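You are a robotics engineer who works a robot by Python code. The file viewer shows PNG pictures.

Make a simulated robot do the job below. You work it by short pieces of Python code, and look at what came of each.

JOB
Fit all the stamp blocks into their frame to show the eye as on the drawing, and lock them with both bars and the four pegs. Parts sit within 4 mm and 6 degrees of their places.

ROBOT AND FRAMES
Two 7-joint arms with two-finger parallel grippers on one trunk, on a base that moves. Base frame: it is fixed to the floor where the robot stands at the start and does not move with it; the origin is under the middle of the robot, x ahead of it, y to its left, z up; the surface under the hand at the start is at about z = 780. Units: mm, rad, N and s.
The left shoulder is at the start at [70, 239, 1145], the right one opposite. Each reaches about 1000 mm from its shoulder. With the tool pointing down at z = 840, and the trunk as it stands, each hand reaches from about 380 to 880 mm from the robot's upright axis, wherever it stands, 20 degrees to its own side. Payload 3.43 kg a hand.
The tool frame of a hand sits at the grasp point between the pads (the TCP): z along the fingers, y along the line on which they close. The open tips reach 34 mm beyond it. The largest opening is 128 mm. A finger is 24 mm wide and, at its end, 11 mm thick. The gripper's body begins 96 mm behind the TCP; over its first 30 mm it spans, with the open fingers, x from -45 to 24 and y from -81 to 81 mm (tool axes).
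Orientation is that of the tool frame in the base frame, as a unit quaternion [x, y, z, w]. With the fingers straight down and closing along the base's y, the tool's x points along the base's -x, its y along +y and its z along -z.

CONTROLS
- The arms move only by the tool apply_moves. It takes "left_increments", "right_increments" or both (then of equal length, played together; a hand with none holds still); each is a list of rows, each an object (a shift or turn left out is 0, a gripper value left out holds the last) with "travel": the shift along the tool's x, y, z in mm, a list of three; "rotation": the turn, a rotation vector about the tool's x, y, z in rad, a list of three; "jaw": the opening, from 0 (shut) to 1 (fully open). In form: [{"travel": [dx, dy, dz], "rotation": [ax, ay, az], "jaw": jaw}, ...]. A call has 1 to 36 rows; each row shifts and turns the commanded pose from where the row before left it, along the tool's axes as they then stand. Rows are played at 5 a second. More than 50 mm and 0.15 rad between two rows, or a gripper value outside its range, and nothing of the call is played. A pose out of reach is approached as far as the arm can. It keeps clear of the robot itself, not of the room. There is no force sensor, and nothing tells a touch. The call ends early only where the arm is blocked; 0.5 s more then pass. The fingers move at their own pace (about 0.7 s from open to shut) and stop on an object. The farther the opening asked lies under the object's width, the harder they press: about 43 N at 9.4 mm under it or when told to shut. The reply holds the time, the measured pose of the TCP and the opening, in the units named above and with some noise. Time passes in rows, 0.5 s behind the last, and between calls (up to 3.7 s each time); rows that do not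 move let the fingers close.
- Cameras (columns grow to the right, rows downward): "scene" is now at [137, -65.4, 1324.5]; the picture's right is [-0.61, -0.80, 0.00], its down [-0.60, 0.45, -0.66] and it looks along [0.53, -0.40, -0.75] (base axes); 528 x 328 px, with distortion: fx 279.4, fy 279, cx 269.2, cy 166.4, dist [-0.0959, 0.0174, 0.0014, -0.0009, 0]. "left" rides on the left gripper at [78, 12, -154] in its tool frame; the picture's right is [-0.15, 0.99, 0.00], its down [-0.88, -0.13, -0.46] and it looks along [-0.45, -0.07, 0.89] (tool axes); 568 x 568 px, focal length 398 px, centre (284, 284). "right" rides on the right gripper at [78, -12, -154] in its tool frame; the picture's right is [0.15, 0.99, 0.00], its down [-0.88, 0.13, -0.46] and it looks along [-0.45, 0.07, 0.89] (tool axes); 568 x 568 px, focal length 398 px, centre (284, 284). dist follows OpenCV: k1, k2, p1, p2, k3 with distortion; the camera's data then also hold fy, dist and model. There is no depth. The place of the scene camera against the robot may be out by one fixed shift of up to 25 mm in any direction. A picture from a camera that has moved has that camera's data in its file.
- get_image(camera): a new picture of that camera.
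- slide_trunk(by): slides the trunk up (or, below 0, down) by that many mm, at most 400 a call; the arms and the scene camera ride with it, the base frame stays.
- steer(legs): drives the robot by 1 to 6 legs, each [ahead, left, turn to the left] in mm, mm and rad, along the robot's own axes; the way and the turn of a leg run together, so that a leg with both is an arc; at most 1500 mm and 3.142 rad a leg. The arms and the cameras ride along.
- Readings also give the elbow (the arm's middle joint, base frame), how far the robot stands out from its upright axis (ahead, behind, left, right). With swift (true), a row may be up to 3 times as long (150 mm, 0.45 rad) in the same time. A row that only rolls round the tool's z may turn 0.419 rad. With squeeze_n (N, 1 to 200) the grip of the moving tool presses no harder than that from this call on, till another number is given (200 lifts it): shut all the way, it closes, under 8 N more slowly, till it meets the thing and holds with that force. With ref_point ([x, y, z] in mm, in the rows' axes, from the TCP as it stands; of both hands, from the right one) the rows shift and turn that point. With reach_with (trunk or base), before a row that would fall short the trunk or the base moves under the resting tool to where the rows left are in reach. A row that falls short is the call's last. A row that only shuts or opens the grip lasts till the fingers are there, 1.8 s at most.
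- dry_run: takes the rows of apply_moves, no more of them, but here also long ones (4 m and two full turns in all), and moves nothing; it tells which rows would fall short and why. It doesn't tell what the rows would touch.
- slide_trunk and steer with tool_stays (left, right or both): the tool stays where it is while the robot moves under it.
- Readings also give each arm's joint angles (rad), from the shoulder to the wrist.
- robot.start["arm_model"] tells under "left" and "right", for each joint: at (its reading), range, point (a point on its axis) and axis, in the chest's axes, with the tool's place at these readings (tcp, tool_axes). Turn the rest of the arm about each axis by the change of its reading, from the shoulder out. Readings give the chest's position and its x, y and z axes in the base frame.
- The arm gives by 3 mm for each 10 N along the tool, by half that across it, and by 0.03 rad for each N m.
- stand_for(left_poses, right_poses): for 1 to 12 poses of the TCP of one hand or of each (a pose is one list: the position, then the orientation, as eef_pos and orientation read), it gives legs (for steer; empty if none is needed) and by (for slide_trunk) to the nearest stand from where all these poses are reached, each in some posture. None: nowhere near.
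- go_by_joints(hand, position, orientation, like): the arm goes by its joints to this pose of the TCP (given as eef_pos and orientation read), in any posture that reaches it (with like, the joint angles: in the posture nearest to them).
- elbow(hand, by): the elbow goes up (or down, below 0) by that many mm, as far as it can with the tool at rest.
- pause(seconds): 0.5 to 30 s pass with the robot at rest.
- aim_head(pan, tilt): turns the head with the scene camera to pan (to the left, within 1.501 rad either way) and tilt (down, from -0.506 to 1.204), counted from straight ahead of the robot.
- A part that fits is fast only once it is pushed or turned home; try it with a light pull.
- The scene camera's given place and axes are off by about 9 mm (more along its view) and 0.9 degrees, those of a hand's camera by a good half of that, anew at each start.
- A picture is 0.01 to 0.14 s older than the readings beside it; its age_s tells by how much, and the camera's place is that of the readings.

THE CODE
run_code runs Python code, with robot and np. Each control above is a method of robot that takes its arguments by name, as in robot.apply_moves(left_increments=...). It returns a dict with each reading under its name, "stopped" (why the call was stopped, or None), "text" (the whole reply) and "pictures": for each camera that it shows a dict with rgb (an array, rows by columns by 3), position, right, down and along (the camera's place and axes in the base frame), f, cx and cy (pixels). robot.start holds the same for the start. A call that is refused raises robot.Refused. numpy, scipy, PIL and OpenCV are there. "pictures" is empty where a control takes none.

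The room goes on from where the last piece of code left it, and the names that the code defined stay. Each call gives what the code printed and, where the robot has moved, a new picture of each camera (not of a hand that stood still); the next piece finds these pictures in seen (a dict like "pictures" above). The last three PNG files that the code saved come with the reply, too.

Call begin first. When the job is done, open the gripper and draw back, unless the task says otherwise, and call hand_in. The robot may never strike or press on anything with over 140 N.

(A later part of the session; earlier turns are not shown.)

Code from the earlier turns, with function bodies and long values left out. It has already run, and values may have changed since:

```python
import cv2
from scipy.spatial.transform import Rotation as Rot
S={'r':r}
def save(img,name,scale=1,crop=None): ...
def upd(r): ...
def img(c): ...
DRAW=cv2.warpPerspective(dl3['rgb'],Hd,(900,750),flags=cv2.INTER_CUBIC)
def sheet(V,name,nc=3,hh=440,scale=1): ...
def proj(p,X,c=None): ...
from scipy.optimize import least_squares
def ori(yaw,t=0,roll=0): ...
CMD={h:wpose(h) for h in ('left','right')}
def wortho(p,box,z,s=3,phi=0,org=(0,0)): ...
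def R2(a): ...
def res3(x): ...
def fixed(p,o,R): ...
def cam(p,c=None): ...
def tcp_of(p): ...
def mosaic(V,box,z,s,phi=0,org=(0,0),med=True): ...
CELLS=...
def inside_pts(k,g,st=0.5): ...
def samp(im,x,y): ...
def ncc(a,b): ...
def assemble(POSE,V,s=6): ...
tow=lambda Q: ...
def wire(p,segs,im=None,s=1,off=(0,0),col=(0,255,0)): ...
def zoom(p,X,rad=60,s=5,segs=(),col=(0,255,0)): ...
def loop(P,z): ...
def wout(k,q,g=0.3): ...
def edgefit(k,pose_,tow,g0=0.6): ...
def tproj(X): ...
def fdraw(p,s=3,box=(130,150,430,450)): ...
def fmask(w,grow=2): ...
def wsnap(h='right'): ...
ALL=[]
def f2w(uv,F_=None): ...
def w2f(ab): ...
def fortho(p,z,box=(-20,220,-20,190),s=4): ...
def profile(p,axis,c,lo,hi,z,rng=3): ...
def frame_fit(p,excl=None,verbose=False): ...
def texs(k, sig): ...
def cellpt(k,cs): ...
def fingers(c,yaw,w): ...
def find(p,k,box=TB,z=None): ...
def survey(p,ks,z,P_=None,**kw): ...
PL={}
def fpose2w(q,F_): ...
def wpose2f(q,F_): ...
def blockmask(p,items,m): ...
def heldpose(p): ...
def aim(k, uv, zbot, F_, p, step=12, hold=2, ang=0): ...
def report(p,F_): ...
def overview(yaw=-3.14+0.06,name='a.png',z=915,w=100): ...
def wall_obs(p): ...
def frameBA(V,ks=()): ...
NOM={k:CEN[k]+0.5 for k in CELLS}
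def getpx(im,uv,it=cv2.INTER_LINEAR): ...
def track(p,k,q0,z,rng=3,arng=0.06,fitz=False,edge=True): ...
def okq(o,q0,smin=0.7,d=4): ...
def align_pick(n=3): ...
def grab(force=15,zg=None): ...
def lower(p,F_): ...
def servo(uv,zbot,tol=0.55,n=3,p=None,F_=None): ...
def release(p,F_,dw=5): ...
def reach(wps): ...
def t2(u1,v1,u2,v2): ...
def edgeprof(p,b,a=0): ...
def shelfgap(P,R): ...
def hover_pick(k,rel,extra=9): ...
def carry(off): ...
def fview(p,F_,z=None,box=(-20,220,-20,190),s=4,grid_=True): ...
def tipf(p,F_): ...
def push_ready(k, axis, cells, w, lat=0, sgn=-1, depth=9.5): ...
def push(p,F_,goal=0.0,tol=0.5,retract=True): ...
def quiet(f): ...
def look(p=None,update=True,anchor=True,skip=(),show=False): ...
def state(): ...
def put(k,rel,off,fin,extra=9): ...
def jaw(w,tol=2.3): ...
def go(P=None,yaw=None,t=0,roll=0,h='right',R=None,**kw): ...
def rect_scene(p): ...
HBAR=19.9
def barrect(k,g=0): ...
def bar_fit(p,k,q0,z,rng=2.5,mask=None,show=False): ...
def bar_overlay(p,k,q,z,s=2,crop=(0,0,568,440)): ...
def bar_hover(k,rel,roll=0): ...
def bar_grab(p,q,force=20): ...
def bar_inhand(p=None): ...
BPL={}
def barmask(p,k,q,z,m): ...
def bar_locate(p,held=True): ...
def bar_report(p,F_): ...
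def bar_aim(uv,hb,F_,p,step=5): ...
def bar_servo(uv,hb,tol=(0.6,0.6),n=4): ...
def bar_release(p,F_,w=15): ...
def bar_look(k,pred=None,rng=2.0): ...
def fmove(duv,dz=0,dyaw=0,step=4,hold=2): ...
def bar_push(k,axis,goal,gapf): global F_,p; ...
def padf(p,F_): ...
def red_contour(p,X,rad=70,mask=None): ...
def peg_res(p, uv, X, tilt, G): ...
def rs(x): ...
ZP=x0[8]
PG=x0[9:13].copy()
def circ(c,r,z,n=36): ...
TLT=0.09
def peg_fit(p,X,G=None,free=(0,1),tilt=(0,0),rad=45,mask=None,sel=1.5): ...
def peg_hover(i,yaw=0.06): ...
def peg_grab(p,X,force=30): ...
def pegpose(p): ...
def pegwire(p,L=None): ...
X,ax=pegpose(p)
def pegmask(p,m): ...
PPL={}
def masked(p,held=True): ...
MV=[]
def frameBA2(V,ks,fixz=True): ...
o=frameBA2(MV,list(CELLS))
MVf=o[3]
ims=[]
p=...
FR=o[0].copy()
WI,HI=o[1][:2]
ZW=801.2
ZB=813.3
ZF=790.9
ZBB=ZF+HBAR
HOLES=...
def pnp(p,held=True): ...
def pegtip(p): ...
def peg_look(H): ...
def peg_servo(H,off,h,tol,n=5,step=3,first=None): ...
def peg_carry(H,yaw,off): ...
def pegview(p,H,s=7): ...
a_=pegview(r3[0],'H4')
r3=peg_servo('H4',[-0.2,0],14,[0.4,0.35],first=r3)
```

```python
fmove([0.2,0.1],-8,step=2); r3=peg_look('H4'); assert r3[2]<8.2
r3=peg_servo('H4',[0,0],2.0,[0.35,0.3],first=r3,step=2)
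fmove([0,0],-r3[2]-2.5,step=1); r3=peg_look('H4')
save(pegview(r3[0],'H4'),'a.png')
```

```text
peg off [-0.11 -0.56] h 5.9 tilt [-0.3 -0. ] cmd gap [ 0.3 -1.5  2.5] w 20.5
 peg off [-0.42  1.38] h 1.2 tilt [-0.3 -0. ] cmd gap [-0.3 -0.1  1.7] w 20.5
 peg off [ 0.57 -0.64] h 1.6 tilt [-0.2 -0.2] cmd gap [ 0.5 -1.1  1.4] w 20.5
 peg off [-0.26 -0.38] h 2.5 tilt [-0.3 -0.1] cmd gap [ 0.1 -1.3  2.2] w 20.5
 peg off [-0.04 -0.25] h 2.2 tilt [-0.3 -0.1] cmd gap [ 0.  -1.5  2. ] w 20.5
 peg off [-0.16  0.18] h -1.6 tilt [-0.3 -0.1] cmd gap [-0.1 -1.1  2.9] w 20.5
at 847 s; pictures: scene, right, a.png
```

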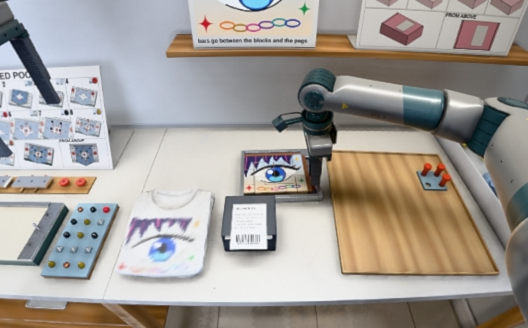

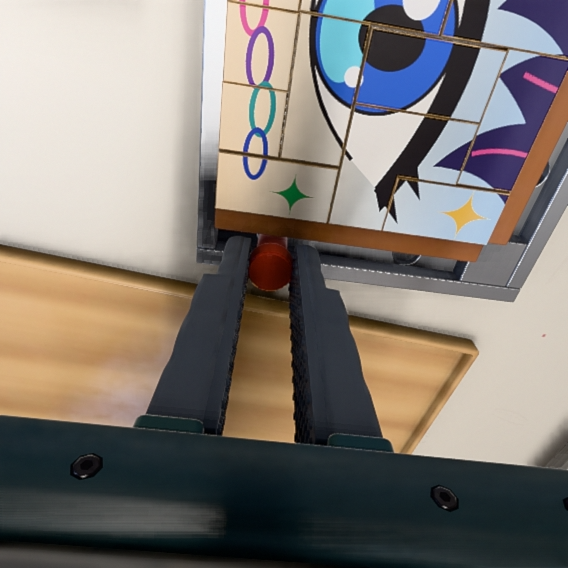

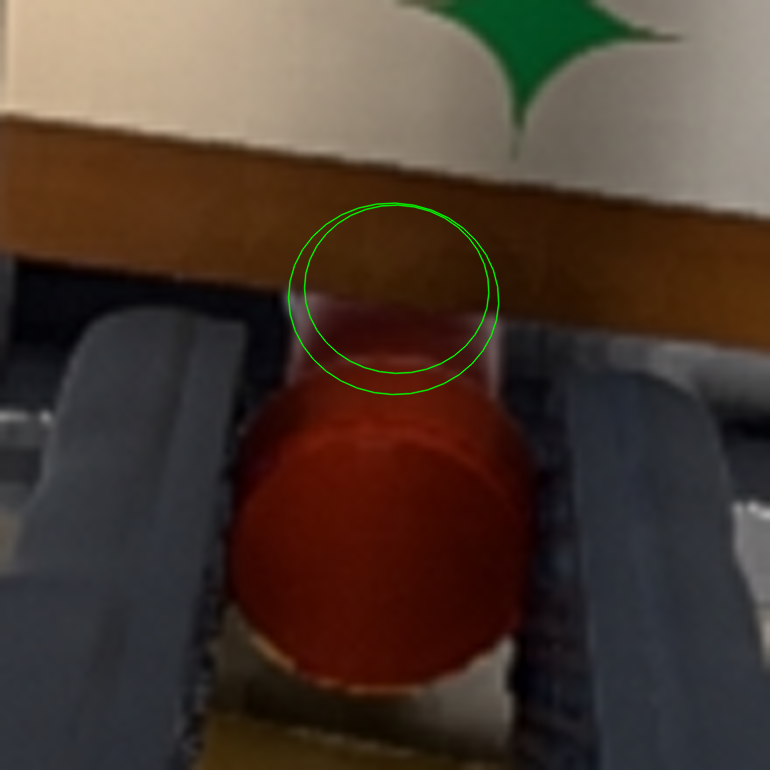

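```python
def slip(p):
    X,ax=pegpose(p); o=peg_fit(p,X,G=[PG[0],PG[1],PG[2],12],mask=fmask(p['w']),free=(0,1)); P,R=tcp_of(p); return R.inv().apply(o[0]-X),o[2:]
for i in range(6):
    fmove([0,0],-2,step=1); r3=peg_look('H4'); print('   ',slip(r3[0]))
    if tcp_of(r3[0])[0][2]-CMD['right'][0][2]>10: break
```

```text
peg off [ 0.07 -0.34] h -3.7 tilt [-0.3  0. ] cmd gap [ 0.2 -1.5  2.8] w 20.5
    (array([-0.18, -0.06,  0.02]), (66, 0.24))
 peg off [ 0.1  -0.61] h -4.5 tilt [-0.1  0.3] cmd gap [ 0.4 -1.4  4. ] w 20.3
    (array([-0.19, -0.07,  0.02]), (72, 0.25))
 peg off [ 0.1  -0.54] h -4.5 tilt [-0.1  0.3] cmd gap [ 0.4 -1.3  6. ] w 20.3
    (array([-0.13, -0.1 ,  0.01]), (75, 0.23))
 peg off [ 0.21 -0.35] h -4.6 tilt [-0.3  0. ] cmd gap [ 0.3 -1.5  7.9] w 20.3
    (array([-0.18, -0.08,  0.02]), (71, 0.22))
 peg off [ 0.23 -0.26] h -4.6 tilt [-0.4 -0.1] cmd gap [ 0.3 -1.5  9.9] w 20.3
    (array([-0.08, -0.07,  0.01]), (76, 0.24))
 peg off [ 0.24 -0.19] h -4.6 tilt [-0.3 -0.2] cmd gap [ 0.3 -1.6 11.9] w 20.3
    (array([-0.12, -0.03,  0.01]), (71, 0.23))
at 852 s; pictures: scene
```

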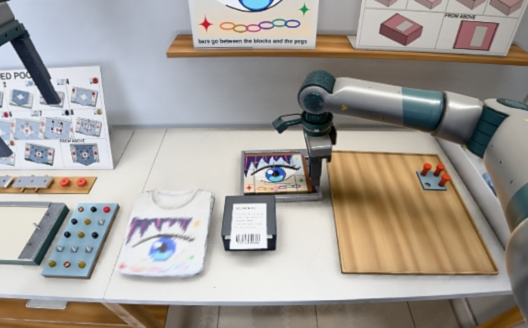

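```python
fmove([0,0],8.5,step=3); r3=peg_look('H4')
def peg_height(p,H):
    # top height of a peg that stands in socket H
    o=peg_fit(p,np.r_[f2w(HOLES[H]),ZF-4.6+PG[3]],G=[PG[0],PG[1],PG[2],14],mask=fmask(p['w']),free=(2,)); return round(o[0][2]-ZF-PG[3],1),o[2:]
print(peg_height(r3[0],'H4'))
go(w=26,hold=3); go(w=0,hold=8,squeeze_n=2); print(S['r']['right_gripper_width'])
p=pnp(wsnap()); print(peg_height(p,'H4'))
for i in range(2):
    fmove([0,0],2,step=1); r3=peg_look('H4'); print('  peg bottom',peg_height(r3[0],'H4'))
```

```text
peg off [ 0.25 -0.17] h -4.6 tilt [-0.3 -0.2] cmd gap [ 0.4 -1.6  3.3] w 20.3
(np.float64(-4.2), (73, 0.32))
21.0
(np.float64(-3.6), (86, 0.26))
 peg off [-0.2   0.21] h -3.7 tilt [-0.2  0.1] cmd gap [-0.  -0.8  2.3] w 21.0
  peg bottom (np.float64(-3.0), (74, 0.23))
 peg off [-0.04  0.43] h -1.9 tilt [-0.2  0.1] cmd gap [ 0.1 -0.6  2.1] w 21.0
  peg bottom (np.float64(-0.9), (88, 0.35))
at 859 s; pictures: scene
```

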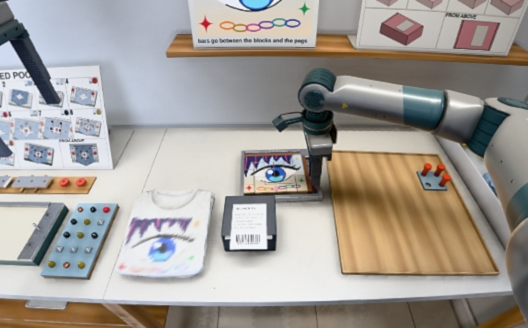

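```python
fmove([0,0],-4.5,step=1); r3=peg_look('H4'); print(peg_height(r3[0],'H4'))
cand=[]
for p in ALL:
    o_=cam(p)[0]; X=np.r_[f2w(HOLES['H2']),ZF]; s_=np.linalg.norm((X-o_)[:2])/(o_[2]-ZF); u=proj(p,X)
    if 15<u[0]<553 and 15<u[1]<440 and p['mask'][int(u[1])-10:int(u[1])+10,int(u[0])-12:int(u[0])+12].all(): cand.append((s_,p))
cand=cand[:70]; cand.sort(key=lambda c:-c[0]); ims=[]
for s_,p in cand[:24:3]:
    c=HOLES['H2']; im=wortho(p,(c[0]-14,c[0]+14,c[1]-14,c[1]+14),ZF,14,FR[2],FR[:2])[0].copy(); o_=cam(p)[0]; sv=R2(-FR[2])@(f2w(c)-o_[:2])/(o_[2]-ZF)
    ts=np.arange(-12,12,0.1); U=c+ts[:,None]*sv/np.linalg.norm(sv); g=getpx(p['rgb'].astype(np.float32),proj(p,np.c_[f2w(U),np.full(len(ts),ZF)]).astype(np.float32),cv2.INTER_CUBIC).mean(1)
    pl=np.full((200,392,3),255,np.uint8); cv2.polylines(pl,[np.c_[(ts+14)*14,199-g*199/255].astype(np.int32)],False,(0,0,0),1)
    for t in range(-12,13,2): cv2.line(pl,((t+14)*14,190),((t+14)*14,199),(255,0,0),1)
    cv2.putText(pl,'slope %.2f'%s_,(5,15),0,0.5,(255,0,0),1); ims.append(np.vstack([im,pl]))
sheet(ims,'a.png',4,2000)
```

```text
peg off [0.49 0.14] h -5.2 tilt [-0.2  0.2] cmd gap [ 0.7 -0.8  3.3] w 21.0
(np.float64(-3.6), (88, 0.32))
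at 861 s; pictures: scene, right, a.png
```

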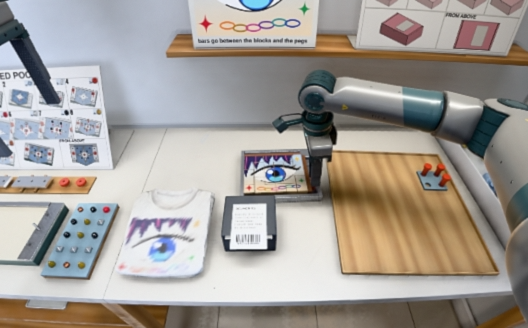

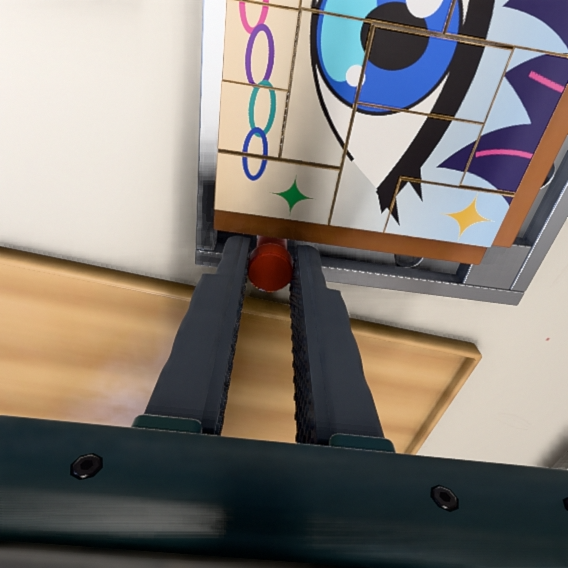

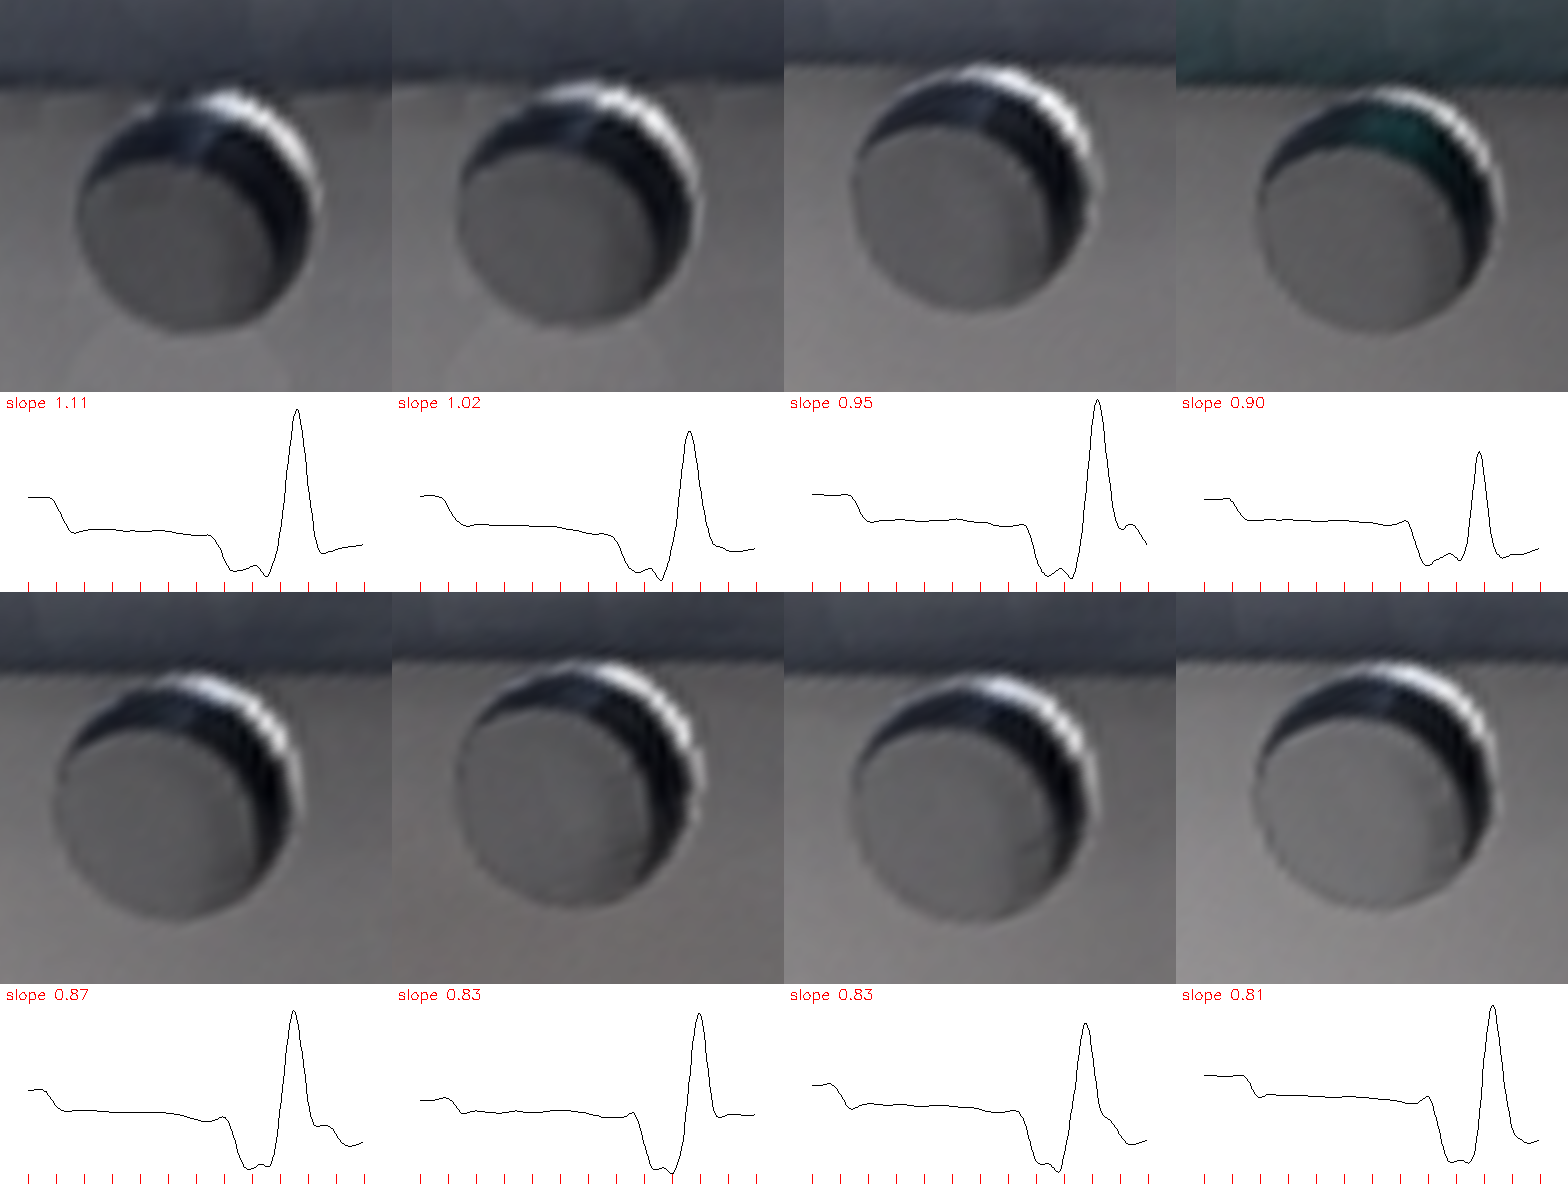

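```python
def peg_finish(H,base):
    # press to ~25 N, ease off, release, rise
    p,e,h_=peg_look(H); gap=tcp_of(p)[0][2]-CMD['right'][0][2]
    fmove([0,0],-(base+7.5-gap),step=1.5); p,e,h_=peg_look(H); print('  pressed: peg bottom',peg_height(p,H))
    fmove([0,0],6.5,step=3); go(w=27,hold=4); print('  opened',S['r']['right_gripper_width']); assert S['r']['right_gripper_width']>24
    fmove([0,0],13,step=3,hold=1); p=pnp(wsnap()); print('  released: peg bottom',peg_height(p,H)); PPL[H]=np.r_[HOLES[H],ZF+38.4]
    go(np.r_[CMD['right'][0][:2],895],step=12)
go(w=0,hold=4,squeeze_n=30); peg_finish('H4',2.3)
def peg_do(i,H,yaw,out):
    # out: unit vector away from the bar
    out=np.array(out,float); lat=np.abs(out[::-1])
    if CMD['right'][0][1]>740: go([CMD['right'][0][0],735,900])
    go([100,700,905],0.06,TLT)
    p,X=peg_hover(i); p=peg_grab(p,X); print(S['peg']); X,ax=pegpose(p); print(peg_fit(p,X))
    go([100,700,912],yaw,TLT)
    peg_carry(H,yaw,1.6*out)
    r3=peg_servo(H,1.6*out,26,0.6+0.2*out)
    r3=peg_servo(H,1.6*out,15,[1.5,1.5],n=1,first=r3); assert r3[2]<18
    r3=peg_servo(H,-0.3*out,14,[0.45,0.45],first=r3)
    fmove([0,0],-8,step=2); r3=peg_look(H); assert r3[2]<8.2
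    r3=peg_servo(H,[0,0],2.0,0.3+0.1*out,first=r3,step=2,n=6)
    fmove([0,0],-r3[2]-2.5,step=1); r3=peg_look(H)
    return r3
r3=peg_do(1,'H3',FR[2]-np.pi/2,[1,0])
save(pegview(r3[0],'H3'),'a.png')
```

```text
peg off [0.52 0.1 ] h -5.2 tilt [-0.1  0.3] cmd gap [ 0.8 -0.7  3.3] w 20.4
 peg off [0.18 0.2 ] h -5.5 tilt [-0.3  0.2] cmd gap [ 0.2 -0.7  9.5] w 20.4
  pressed: peg bottom (np.float64(-4.3), (75, 0.29))
  opened 26.5
  released: peg bottom (np.float64(-4.3), (138, 0.23))
(array([318.2 , 680.16, 829.88]), array([0., 0.]), 153, 0.2) [0.47 0.28] 879.8204337159851 29.7
down (array([317.02, 679.4 , 829.88]), array([0., 0.]), 173, 0.28) [0.11 0.09] 852.6066113285881
gripped 20.6 (array([316.91, 678.79, 829.88]), array([0., 0.]), 106, 0.46) 852.4103208615137
(array([-0.56, -0.15, 22.68]), array([-0.09, -0.  , -1.  ]))
(array([319.03, 679.09, 883.38]), array([0., 0.]), 91, 0.54)
 peg off [ 2.15 -0.4 ] h 30.2 tilt [-0.1 -0.3] cmd gap [ 0.4 -0.5  3.2] w 20.6
 peg off [0.93 0.27] h 26.5 tilt [-0.1 -0.3] cmd gap [-0.3 -0.3  3.7] w 20.6
 peg off [ 2.9  -1.26] h 13.8 tilt [-0.1 -0.4] cmd gap [ 1.1 -1.5  2.4] w 20.6
 peg off [-1.38  0.35] h 13.8 tilt [-0.1 -0.4] cmd gap [-0.  -1.2  2.5] w 20.6
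 peg off [-0.16  0.43] h 14.4 tilt [-0.1 -0.3] cmd gap [ 0.4 -0.8  3.1] w 20.6
 peg off [0.26 0.17] h 6.2 tilt [-0.1 -0.4] cmd gap [ 0.8 -1.   2.9] w 20.6
 peg off [-0.49 -0.29] h 2.2 tilt [-0.1 -0.4] cmd gap [ 0.3 -1.4  3.1] w 20.6
 peg off [-0.33 -0.14] h 1.9 tilt [-0.1 -0.4] cmd gap [ 0.1 -1.5  2.8] w 20.6
 peg off [ 0.31 -0.29] h -3.1 tilt [-0.1 -0.5] cmd gap [ 0.7 -1.7  2.2] w 20.6
at 895 s; pictures: scene, right, a.png
```

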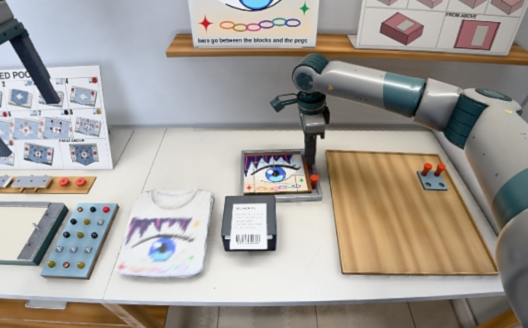

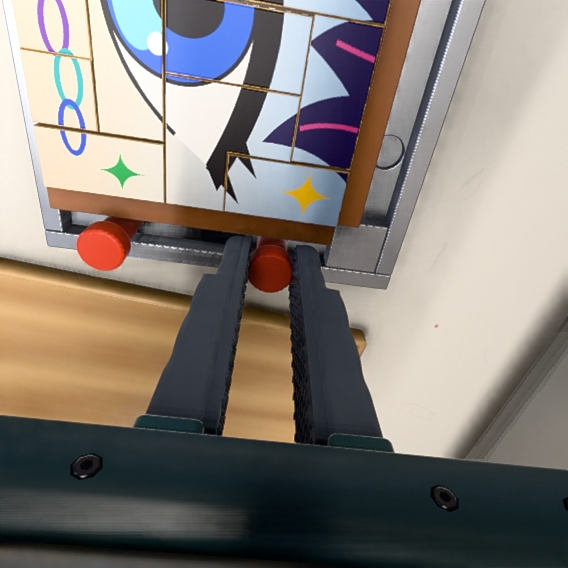

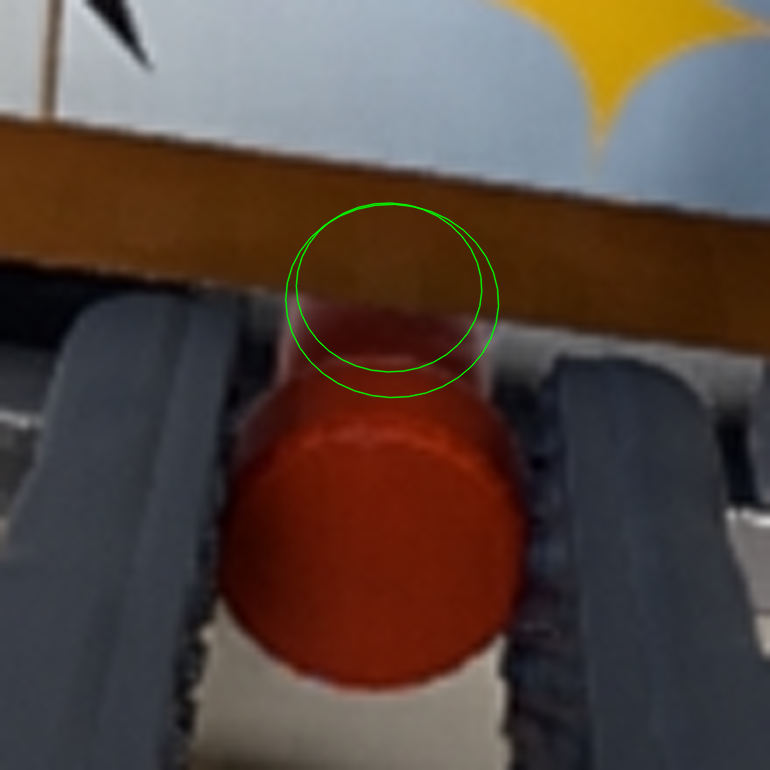

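```python
fmove([0,0],-3,step=1); peg_finish('H3',2.3)
r3=peg_do(2,'H1',FR[2],[0,1])
save(pegview(r3[0],'H1'),'a.png')
```

```text
peg off [ 0.29 -0.21] h -4.0 tilt [-0.1 -0.4] cmd gap [ 0.7 -1.5  4.4] w 20.6
 peg off [-0.06  0.22] h -3.7 tilt [-0.  -0.3] cmd gap [ 0.4 -1.  10.1] w 20.6
  pressed: peg bottom (np.float64(-3.9), (81, 0.29))
  opened 26.6
  released: peg bottom (np.float64(-3.9), (139, 0.19))
(array([278.83, 720.74, 829.88]), array([0., 0.]), 148, 0.2) [-2.21  2.03] 878.919673379321 29.3
(array([279.75, 722.54, 829.88]), array([0., 0.]), 142, 0.13) [-0.26  0.51] 879.8787109320989 29.3
down (array([279.65, 721.78, 829.88]), array([0., 0.]), 182, 0.19) [ 1.35 -0.07] 852.860621770525
down (array([279.01, 721.33, 829.88]), array([0., 0.]), 175, 0.19) [-0.02 -0.46] 852.0574737169288
gripped 20.5 (array([279.19, 721.52, 829.88]), array([0., 0.]), 119, 0.23) 852.6993821977289
(array([-0.16, -0.23, 22.94]), array([-0.09, -0.  , -1.  ]))
(array([279.3 , 721.32, 881.5 ]), array([0., 0.]), 98, 0.13)
 peg off [1.   0.91] h 28.8 tilt [-0. -0.] cmd gap [ 1.  -0.9  1.8] w 20.5
 peg off [-0.48  2.02] h 26.2 tilt [-0.1 -0. ] cmd gap [ 0.4 -0.5  2. ] w 20.5
 peg off [-0.13  1.64] h 15.4 tilt [-0.1  0. ] cmd gap [ 0.3 -0.4  2.4] w 20.5
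 peg off [-0.44 -0.31] h 14.1 tilt [-0.1 -0. ] cmd gap [-0.1 -0.5  2.5] w 20.5
 peg off [-0.36 -0.97] h 6.0 tilt [-0. -0.] cmd gap [ 0.  -1.1  2.3] w 20.5
 peg off [0.12 0.17] h 1.3 tilt [-0.1 -0. ] cmd gap [ 0.1 -1.   1.6] w 20.5
 peg off [ 0.33 -0.2 ] h -1.6 tilt [-0.1  0. ] cmd gap [ 0.3 -1.3  2.6] w 20.5
at 931 s; pictures: scene, right, a.png
```

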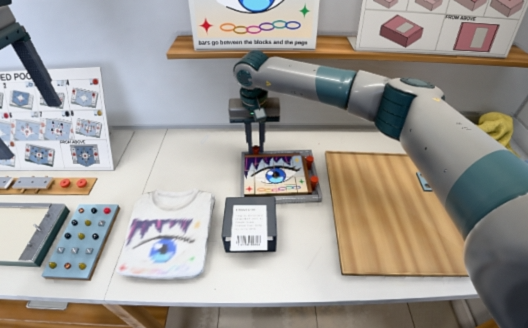

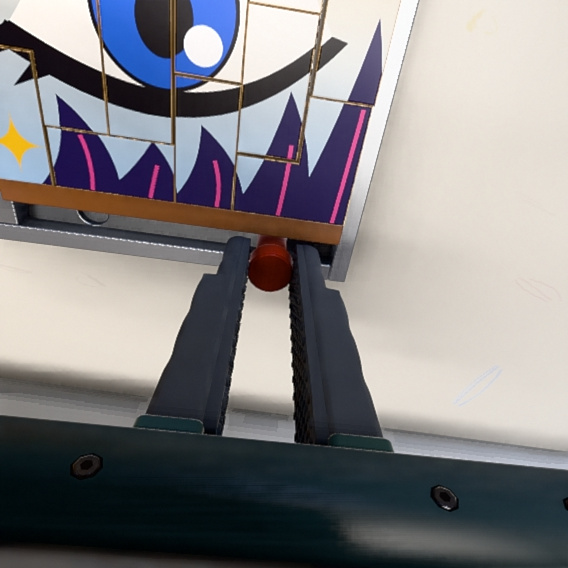

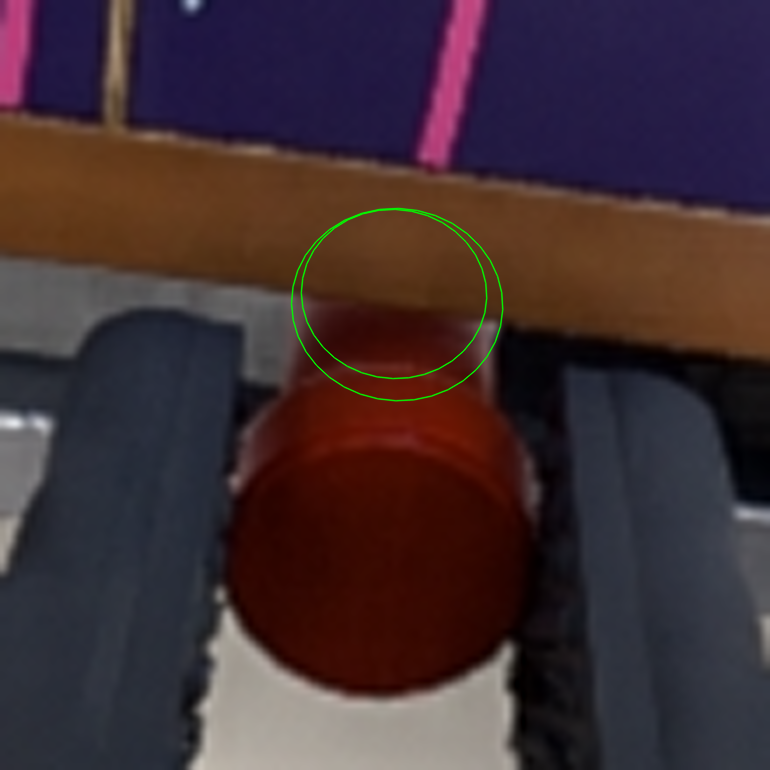

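```python
fmove([0,0],-4,step=1); r3=peg_look('H1'); assert r3[2]<-3
peg_finish('H1',2.0)
r3=peg_do(3,'H2',FR[2],[0,1])
save(pegview(r3[0],'H2'),'a.png')
```

```text
peg off [-0.2  -0.03] h -3.9 tilt [0.2 0.1] cmd gap [ 0.1 -1.   4.3] w 20.5
 peg off [-0.2  -0.04] h -3.8 tilt [0.2 0.1] cmd gap [ 0.1 -1.   4.3] w 20.5
 peg off [-0.18  0.01] h -3.9 tilt [0.2 0. ] cmd gap [ 0.1 -1.1  9.4] w 20.5
  pressed: peg bottom (np.float64(-4.1), (74, 0.27))
  opened 26.2
  released: peg bottom (np.float64(-4.4), (145, 0.3))
(array([319.62, 719.77, 829.88]), array([0., 0.]), 141, 0.16) [-0.15  0.95] 878.4422329085113 29.3
(array([319.68, 719.77, 829.88]), array([0., 0.]), 144, 0.15) [-0.03  0.82] 878.4134263673591 29.3
(array([320.  , 720.79, 829.88]), array([0., 0.]), 133, 0.14) [-0.12  0.3 ] 879.7374847291926 29.3
down (array([320.33, 720.2 , 829.88]), array([0., 0.]), 167, 0.14) [ 1.18 -0.15] 853.3539162380614
down (array([319.96, 721.1 , 829.88]), array([0., 0.]), 169, 0.15) [-0.36  0.23] 853.550959927263
gripped 20.4 (array([320.2 , 720.02, 829.88]), array([0., 0.]), 111, 0.22) 853.478908960875
(array([-0.18,  0.13, 23.71]), array([-0.09,  0.  , -1.  ]))
(array([319.65, 719.65, 883.26]), array([0., 0.]), 98, 0.18)
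 peg off [0.01 0.04] h 31.2 tilt [ 0.1 -0.4] cmd gap [ 0.3 -1.7  4.2] w 20.4
 peg off [-1.2   1.77] h 25.8 tilt [ 0.  -0.5] cmd gap [-1.  -1.7  4. ] w 20.4
 peg off [0.76 1.15] h 25.8 tilt [ 0.  -0.4] cmd gap [ 0. -2.  4.] w 20.4
 peg off [-0.63  1.66] h 26.4 tilt [-0.  -0.4] cmd gap [-0.9 -2.   4.6] w 20.4
 peg off [0.34 1.84] h 26.1 tilt [-0.  -0.5] cmd gap [-0.4 -1.7  4.2] w 20.4
 peg off [0.59 1.92] h 14.6 tilt [-0.  -0.4] cmd gap [ 0.2 -1.4  3.9] w 20.4
 peg off [-0.57 -0.91] h 14.2 tilt [ 0.1 -0.5] cmd gap [-0.3 -2.1  4. ] w 20.4
 peg off [0.5  0.24] h 13.9 tilt [-0.  -0.4] cmd gap [ 0.2 -1.3  3.8] w 20.4
 peg off [-0.39 -0.48] h 14.5 tilt [ 0.  -0.5] cmd gap [-0.2 -1.7  4.3] w 20.4
 peg off [-0.32 -0.74] h 6.0 tilt [ 0.  -0.5] cmd gap [-0.1 -2.   3.9] w 20.4
 peg off [-0.03  0.59] h 2.2 tilt [ 0.  -0.4] cmd gap [-0.2 -1.3  4.1] w 20.4
 peg off [-0.09 -0.16] h 1.8 tilt [ 0.  -0.5] cmd gap [-0.2 -1.6  3.7] w 20.4
 peg off [ 0.06 -0.3 ] h -2.2 tilt [ 0.  -0.5] cmd gap [-0.1 -1.7  4. ] w 20.4
at 972 s; pictures: scene, right, a.png
```

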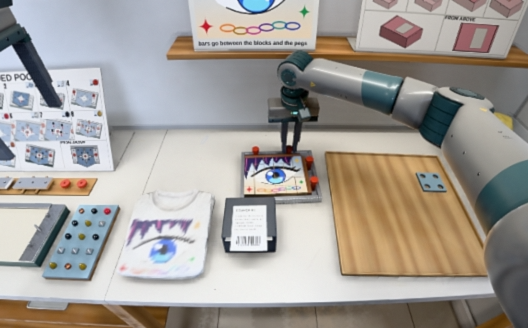

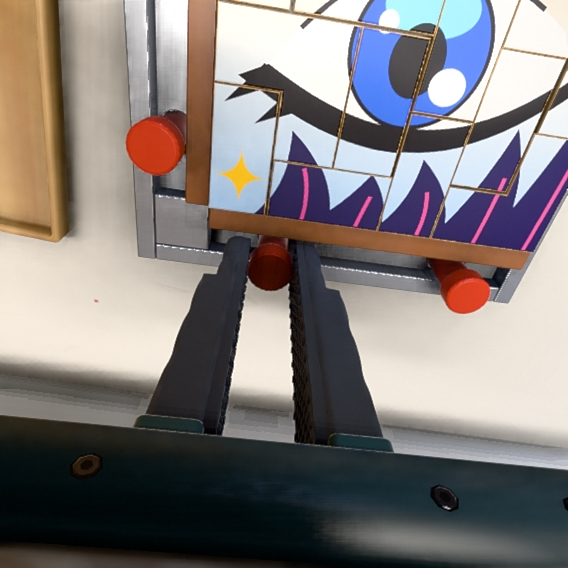

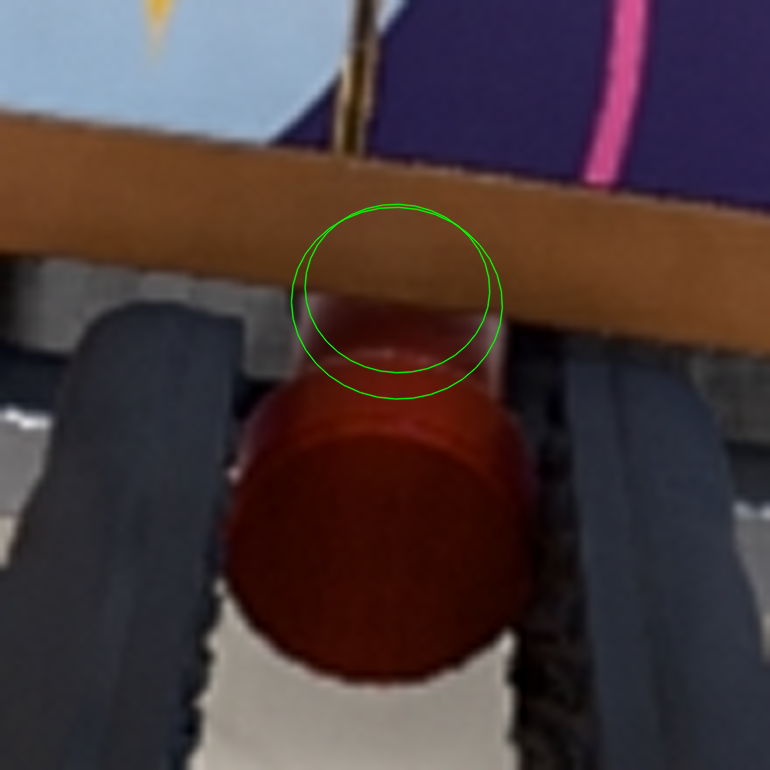

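```python
fmove([0,0],-3.5,step=1); r3=peg_look('H2'); assert r3[2]<-3
peg_finish('H2',3.8)
go([CMD['right'][0][0],720,912]); jaw(128)
FV=[];RAW=[]
for uv,yaw,t in [((100,105),0.06,0),((125,85),-1.5,0),((100,80),-3.08,-0.05),((100,78),-3.9,-0.05),((110,75),-4.65,-0.05)]:
    go(np.r_[f2w(uv),915],yaw,t,hold=2); p=wsnap(); RAW.append(p); FV.append(masked(p,False))
o=frameBA2(FV,list(CELLS)); Ff=o[0]; zb=o[1][3]; VFin=[dict(v,mask=r_['mask']) for v,r_ in zip(o[3],RAW)]
for k in BPL:
    qs=[]
    for p in VFin:
        b=bar_fit(p,k,fpose2w(BPL[k],Ff),zb-22.1+HBAR,rng=1.5)
        if b: qs.append(wpose2f(b[0],Ff)*[1,1,57.3])
    print(k,np.median(qs,0),np.std(qs,0))
for H,c in HOLES.items():
    X0=np.r_[f2w(c,Ff),zb+16.4]; G=[PG[0],PG[1],PG[2],16]; uvs=[]
    for p in VFin:
        uv=red_contour(p,X0-[0,0,5],40); uvs.append(uv[np.abs(peg_res(p,uv,X0,np.zeros(2),G))<2] if len(uv) else uv)
    r_=least_squares(lambda x:np.concatenate([peg_res(p,uv,X0+x,np.zeros(2),G) for p,uv in zip(VFin,uvs) if len(uv)]),np.zeros(3),loss='cauchy',f_scale=0.3)
    print(H,'head off socket',R2(-Ff[2])@r_.x[:2],'top above block tops',round(16.4+r_.x[2],1),[len(u) for u in uvs])
box=(-20,220,-20,190)
save(np.hstack([mosaic(VFin,box,zb,4,Ff[2],Ff[:2]),cv2.resize(DRAW,(1008,840))]),'a.png',0.9)
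sheet(RAW,'b.png',3)
```

```text
peg off [0.41 0.23] h -4.2 tilt [-0.2 -0.6] cmd gap [-0.  -1.4  5.5] w 20.4
 peg off [0.41 0.23] h -4.3 tilt [-0.2 -0.6] cmd gap [-0.  -1.4  5.5] w 20.4
 peg off [0.12 0.46] h -4.3 tilt [-0.2 -0.7] cmd gap [-0.3 -1.2 11.2] w 20.4
  pressed: peg bottom (np.float64(-4.7), (66, 0.16))
  opened 27.6
  released: peg bottom (np.float64(-4.8), (123, 0.15))
FR [-243.32  629.23    6.09] was [-243.58  629.3     6.09] dims,z [196.82 168.75 801.31 813.52] med 0.13818017048474002
{'L1': (0.4, -0.5, -0.1), 'D1': (-0.1, -0.7, -0.0), 'D2': (-0.7, -0.6, -0.0), 'D3': (-0.4, -1.2, 0.1), 'D4': (0.4, -0.8, 0.1), 'D5': (0.1, -0.1, 0.1), 'L2': (-0.4, -0.3, -0.1), 'D6': (-0.6, 0.3, -0.2), 'D7': (-0.0, -0.5, -0.3), 'D8': (-0.9, -0.0, -0.2), 'D9': (-0.3, -0.1, 0.1), 'L3': (0.3, -0.2, 0.2), 'S1': (-0.6, 0.9, 0.1), 'S2': (-0.3, 0.2, 0.4), 'S3': (-0.7, -0.1, 0.0)}
BS [173.7   70.     0.01] [0.26 0.33 0.14]
BL [ 84.01 145.18  -0.1 ] [0.34 0.22 0.09]
H1 head off socket [-0.24  0.16] top above block tops 15.9 [77, 139, 129, 107, 79]
H2 head off socket [ 0.04 -0.  ] top above block tops 15.9 [79, 73, 123, 121, 107]
H3 head off socket [0.07 0.15] top above block tops 16.0 [57, 77, 113, 123, 123]
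H4 head off socket [-0.15  0.14] top above block tops 16.1 [133, 78, 45, 101, 117]
at 993 s; pictures: scene, right, a.png, b.png
```

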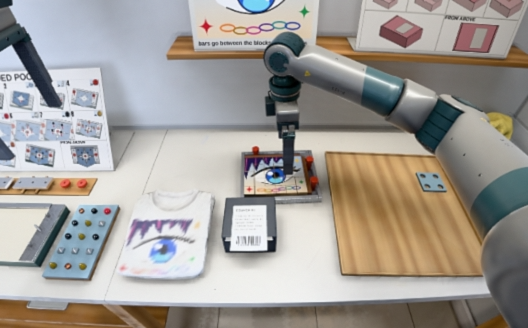

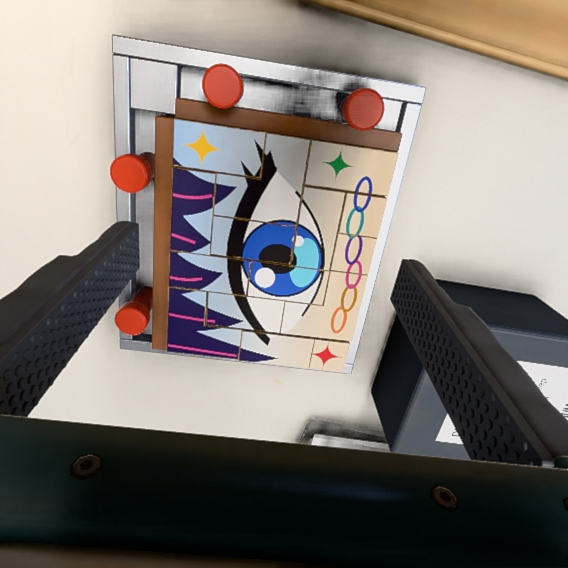

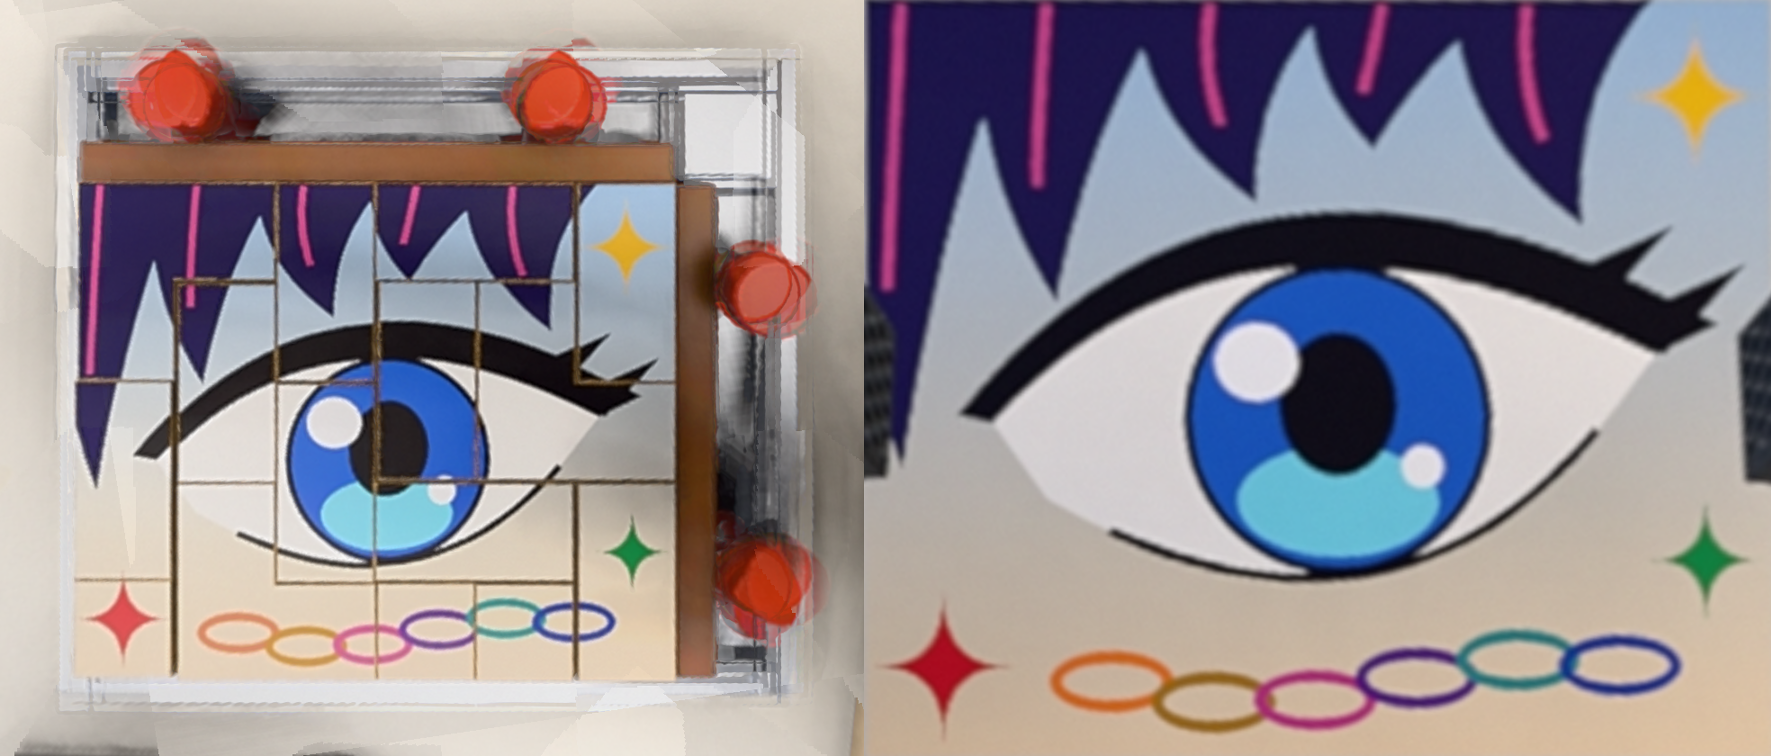

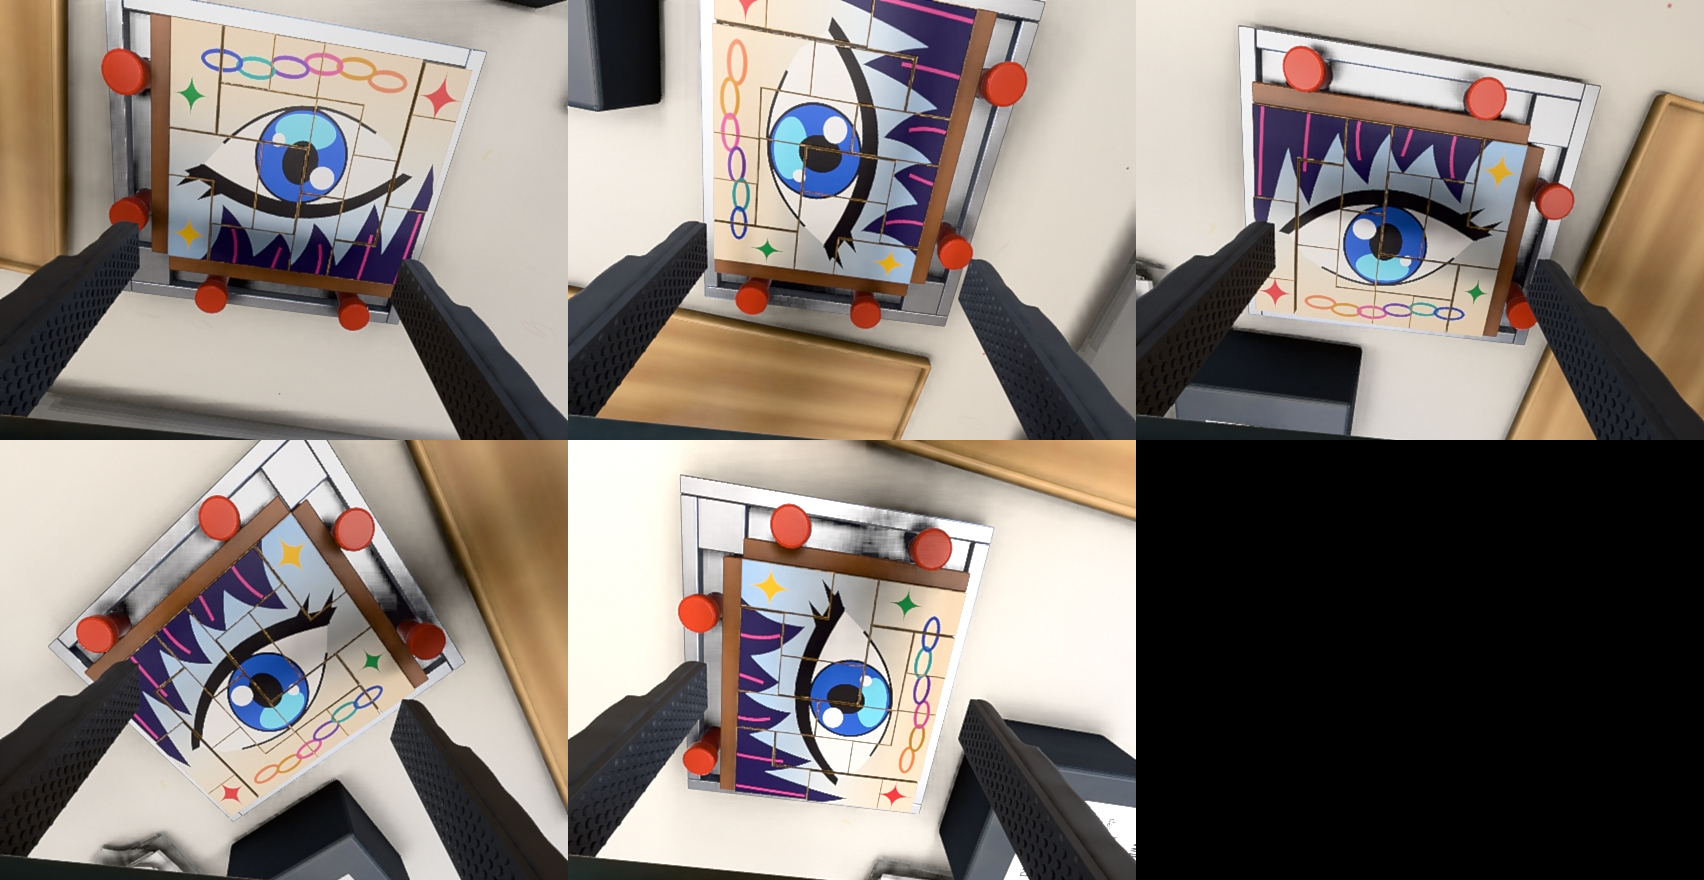

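```python
go([-60,660,960],-3.0,0); go([220,600,1020],-1.0,0,hold=2)
upd(robot.pause(seconds=3)); print(S['r']['right_gripper_width'],S['r']['left_gripper_width'])
save(img('scene'),'a.png',4,(200,130,380,260))
```

```text
127.6 128.0
at 1003 s; pictures: scene, right, a.png
```

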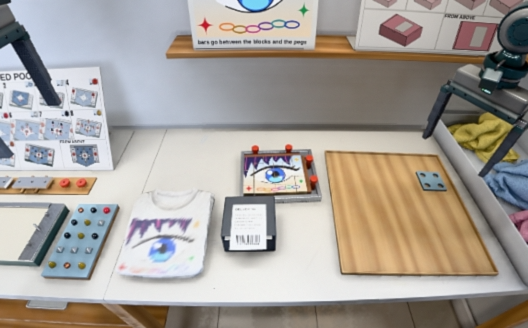

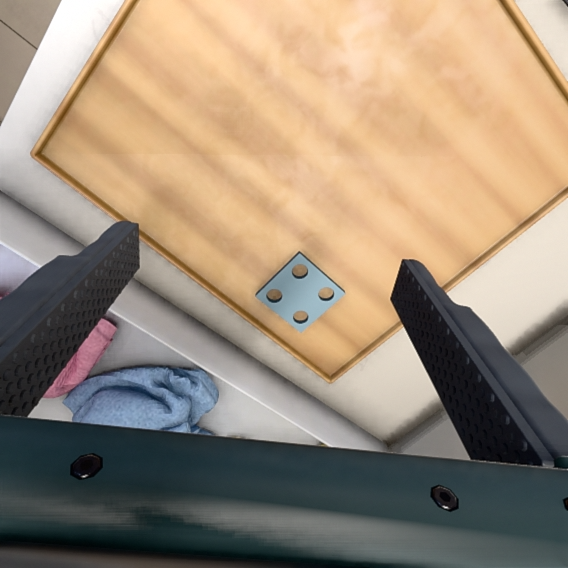

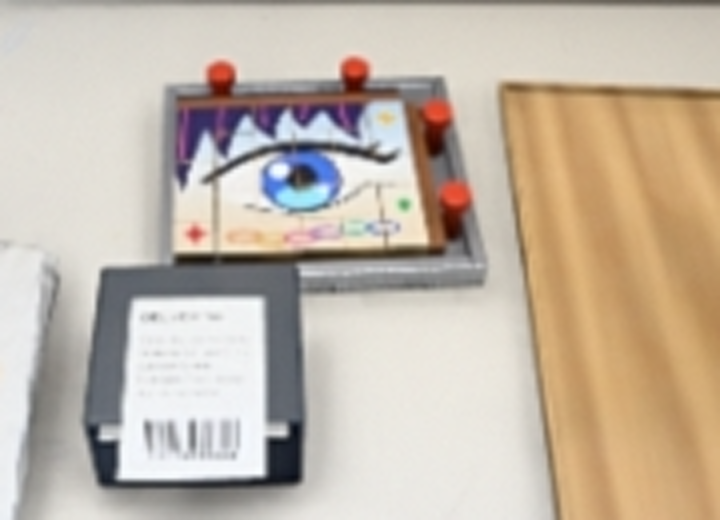

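Request:
hand_in()

```text
Handed in.
```

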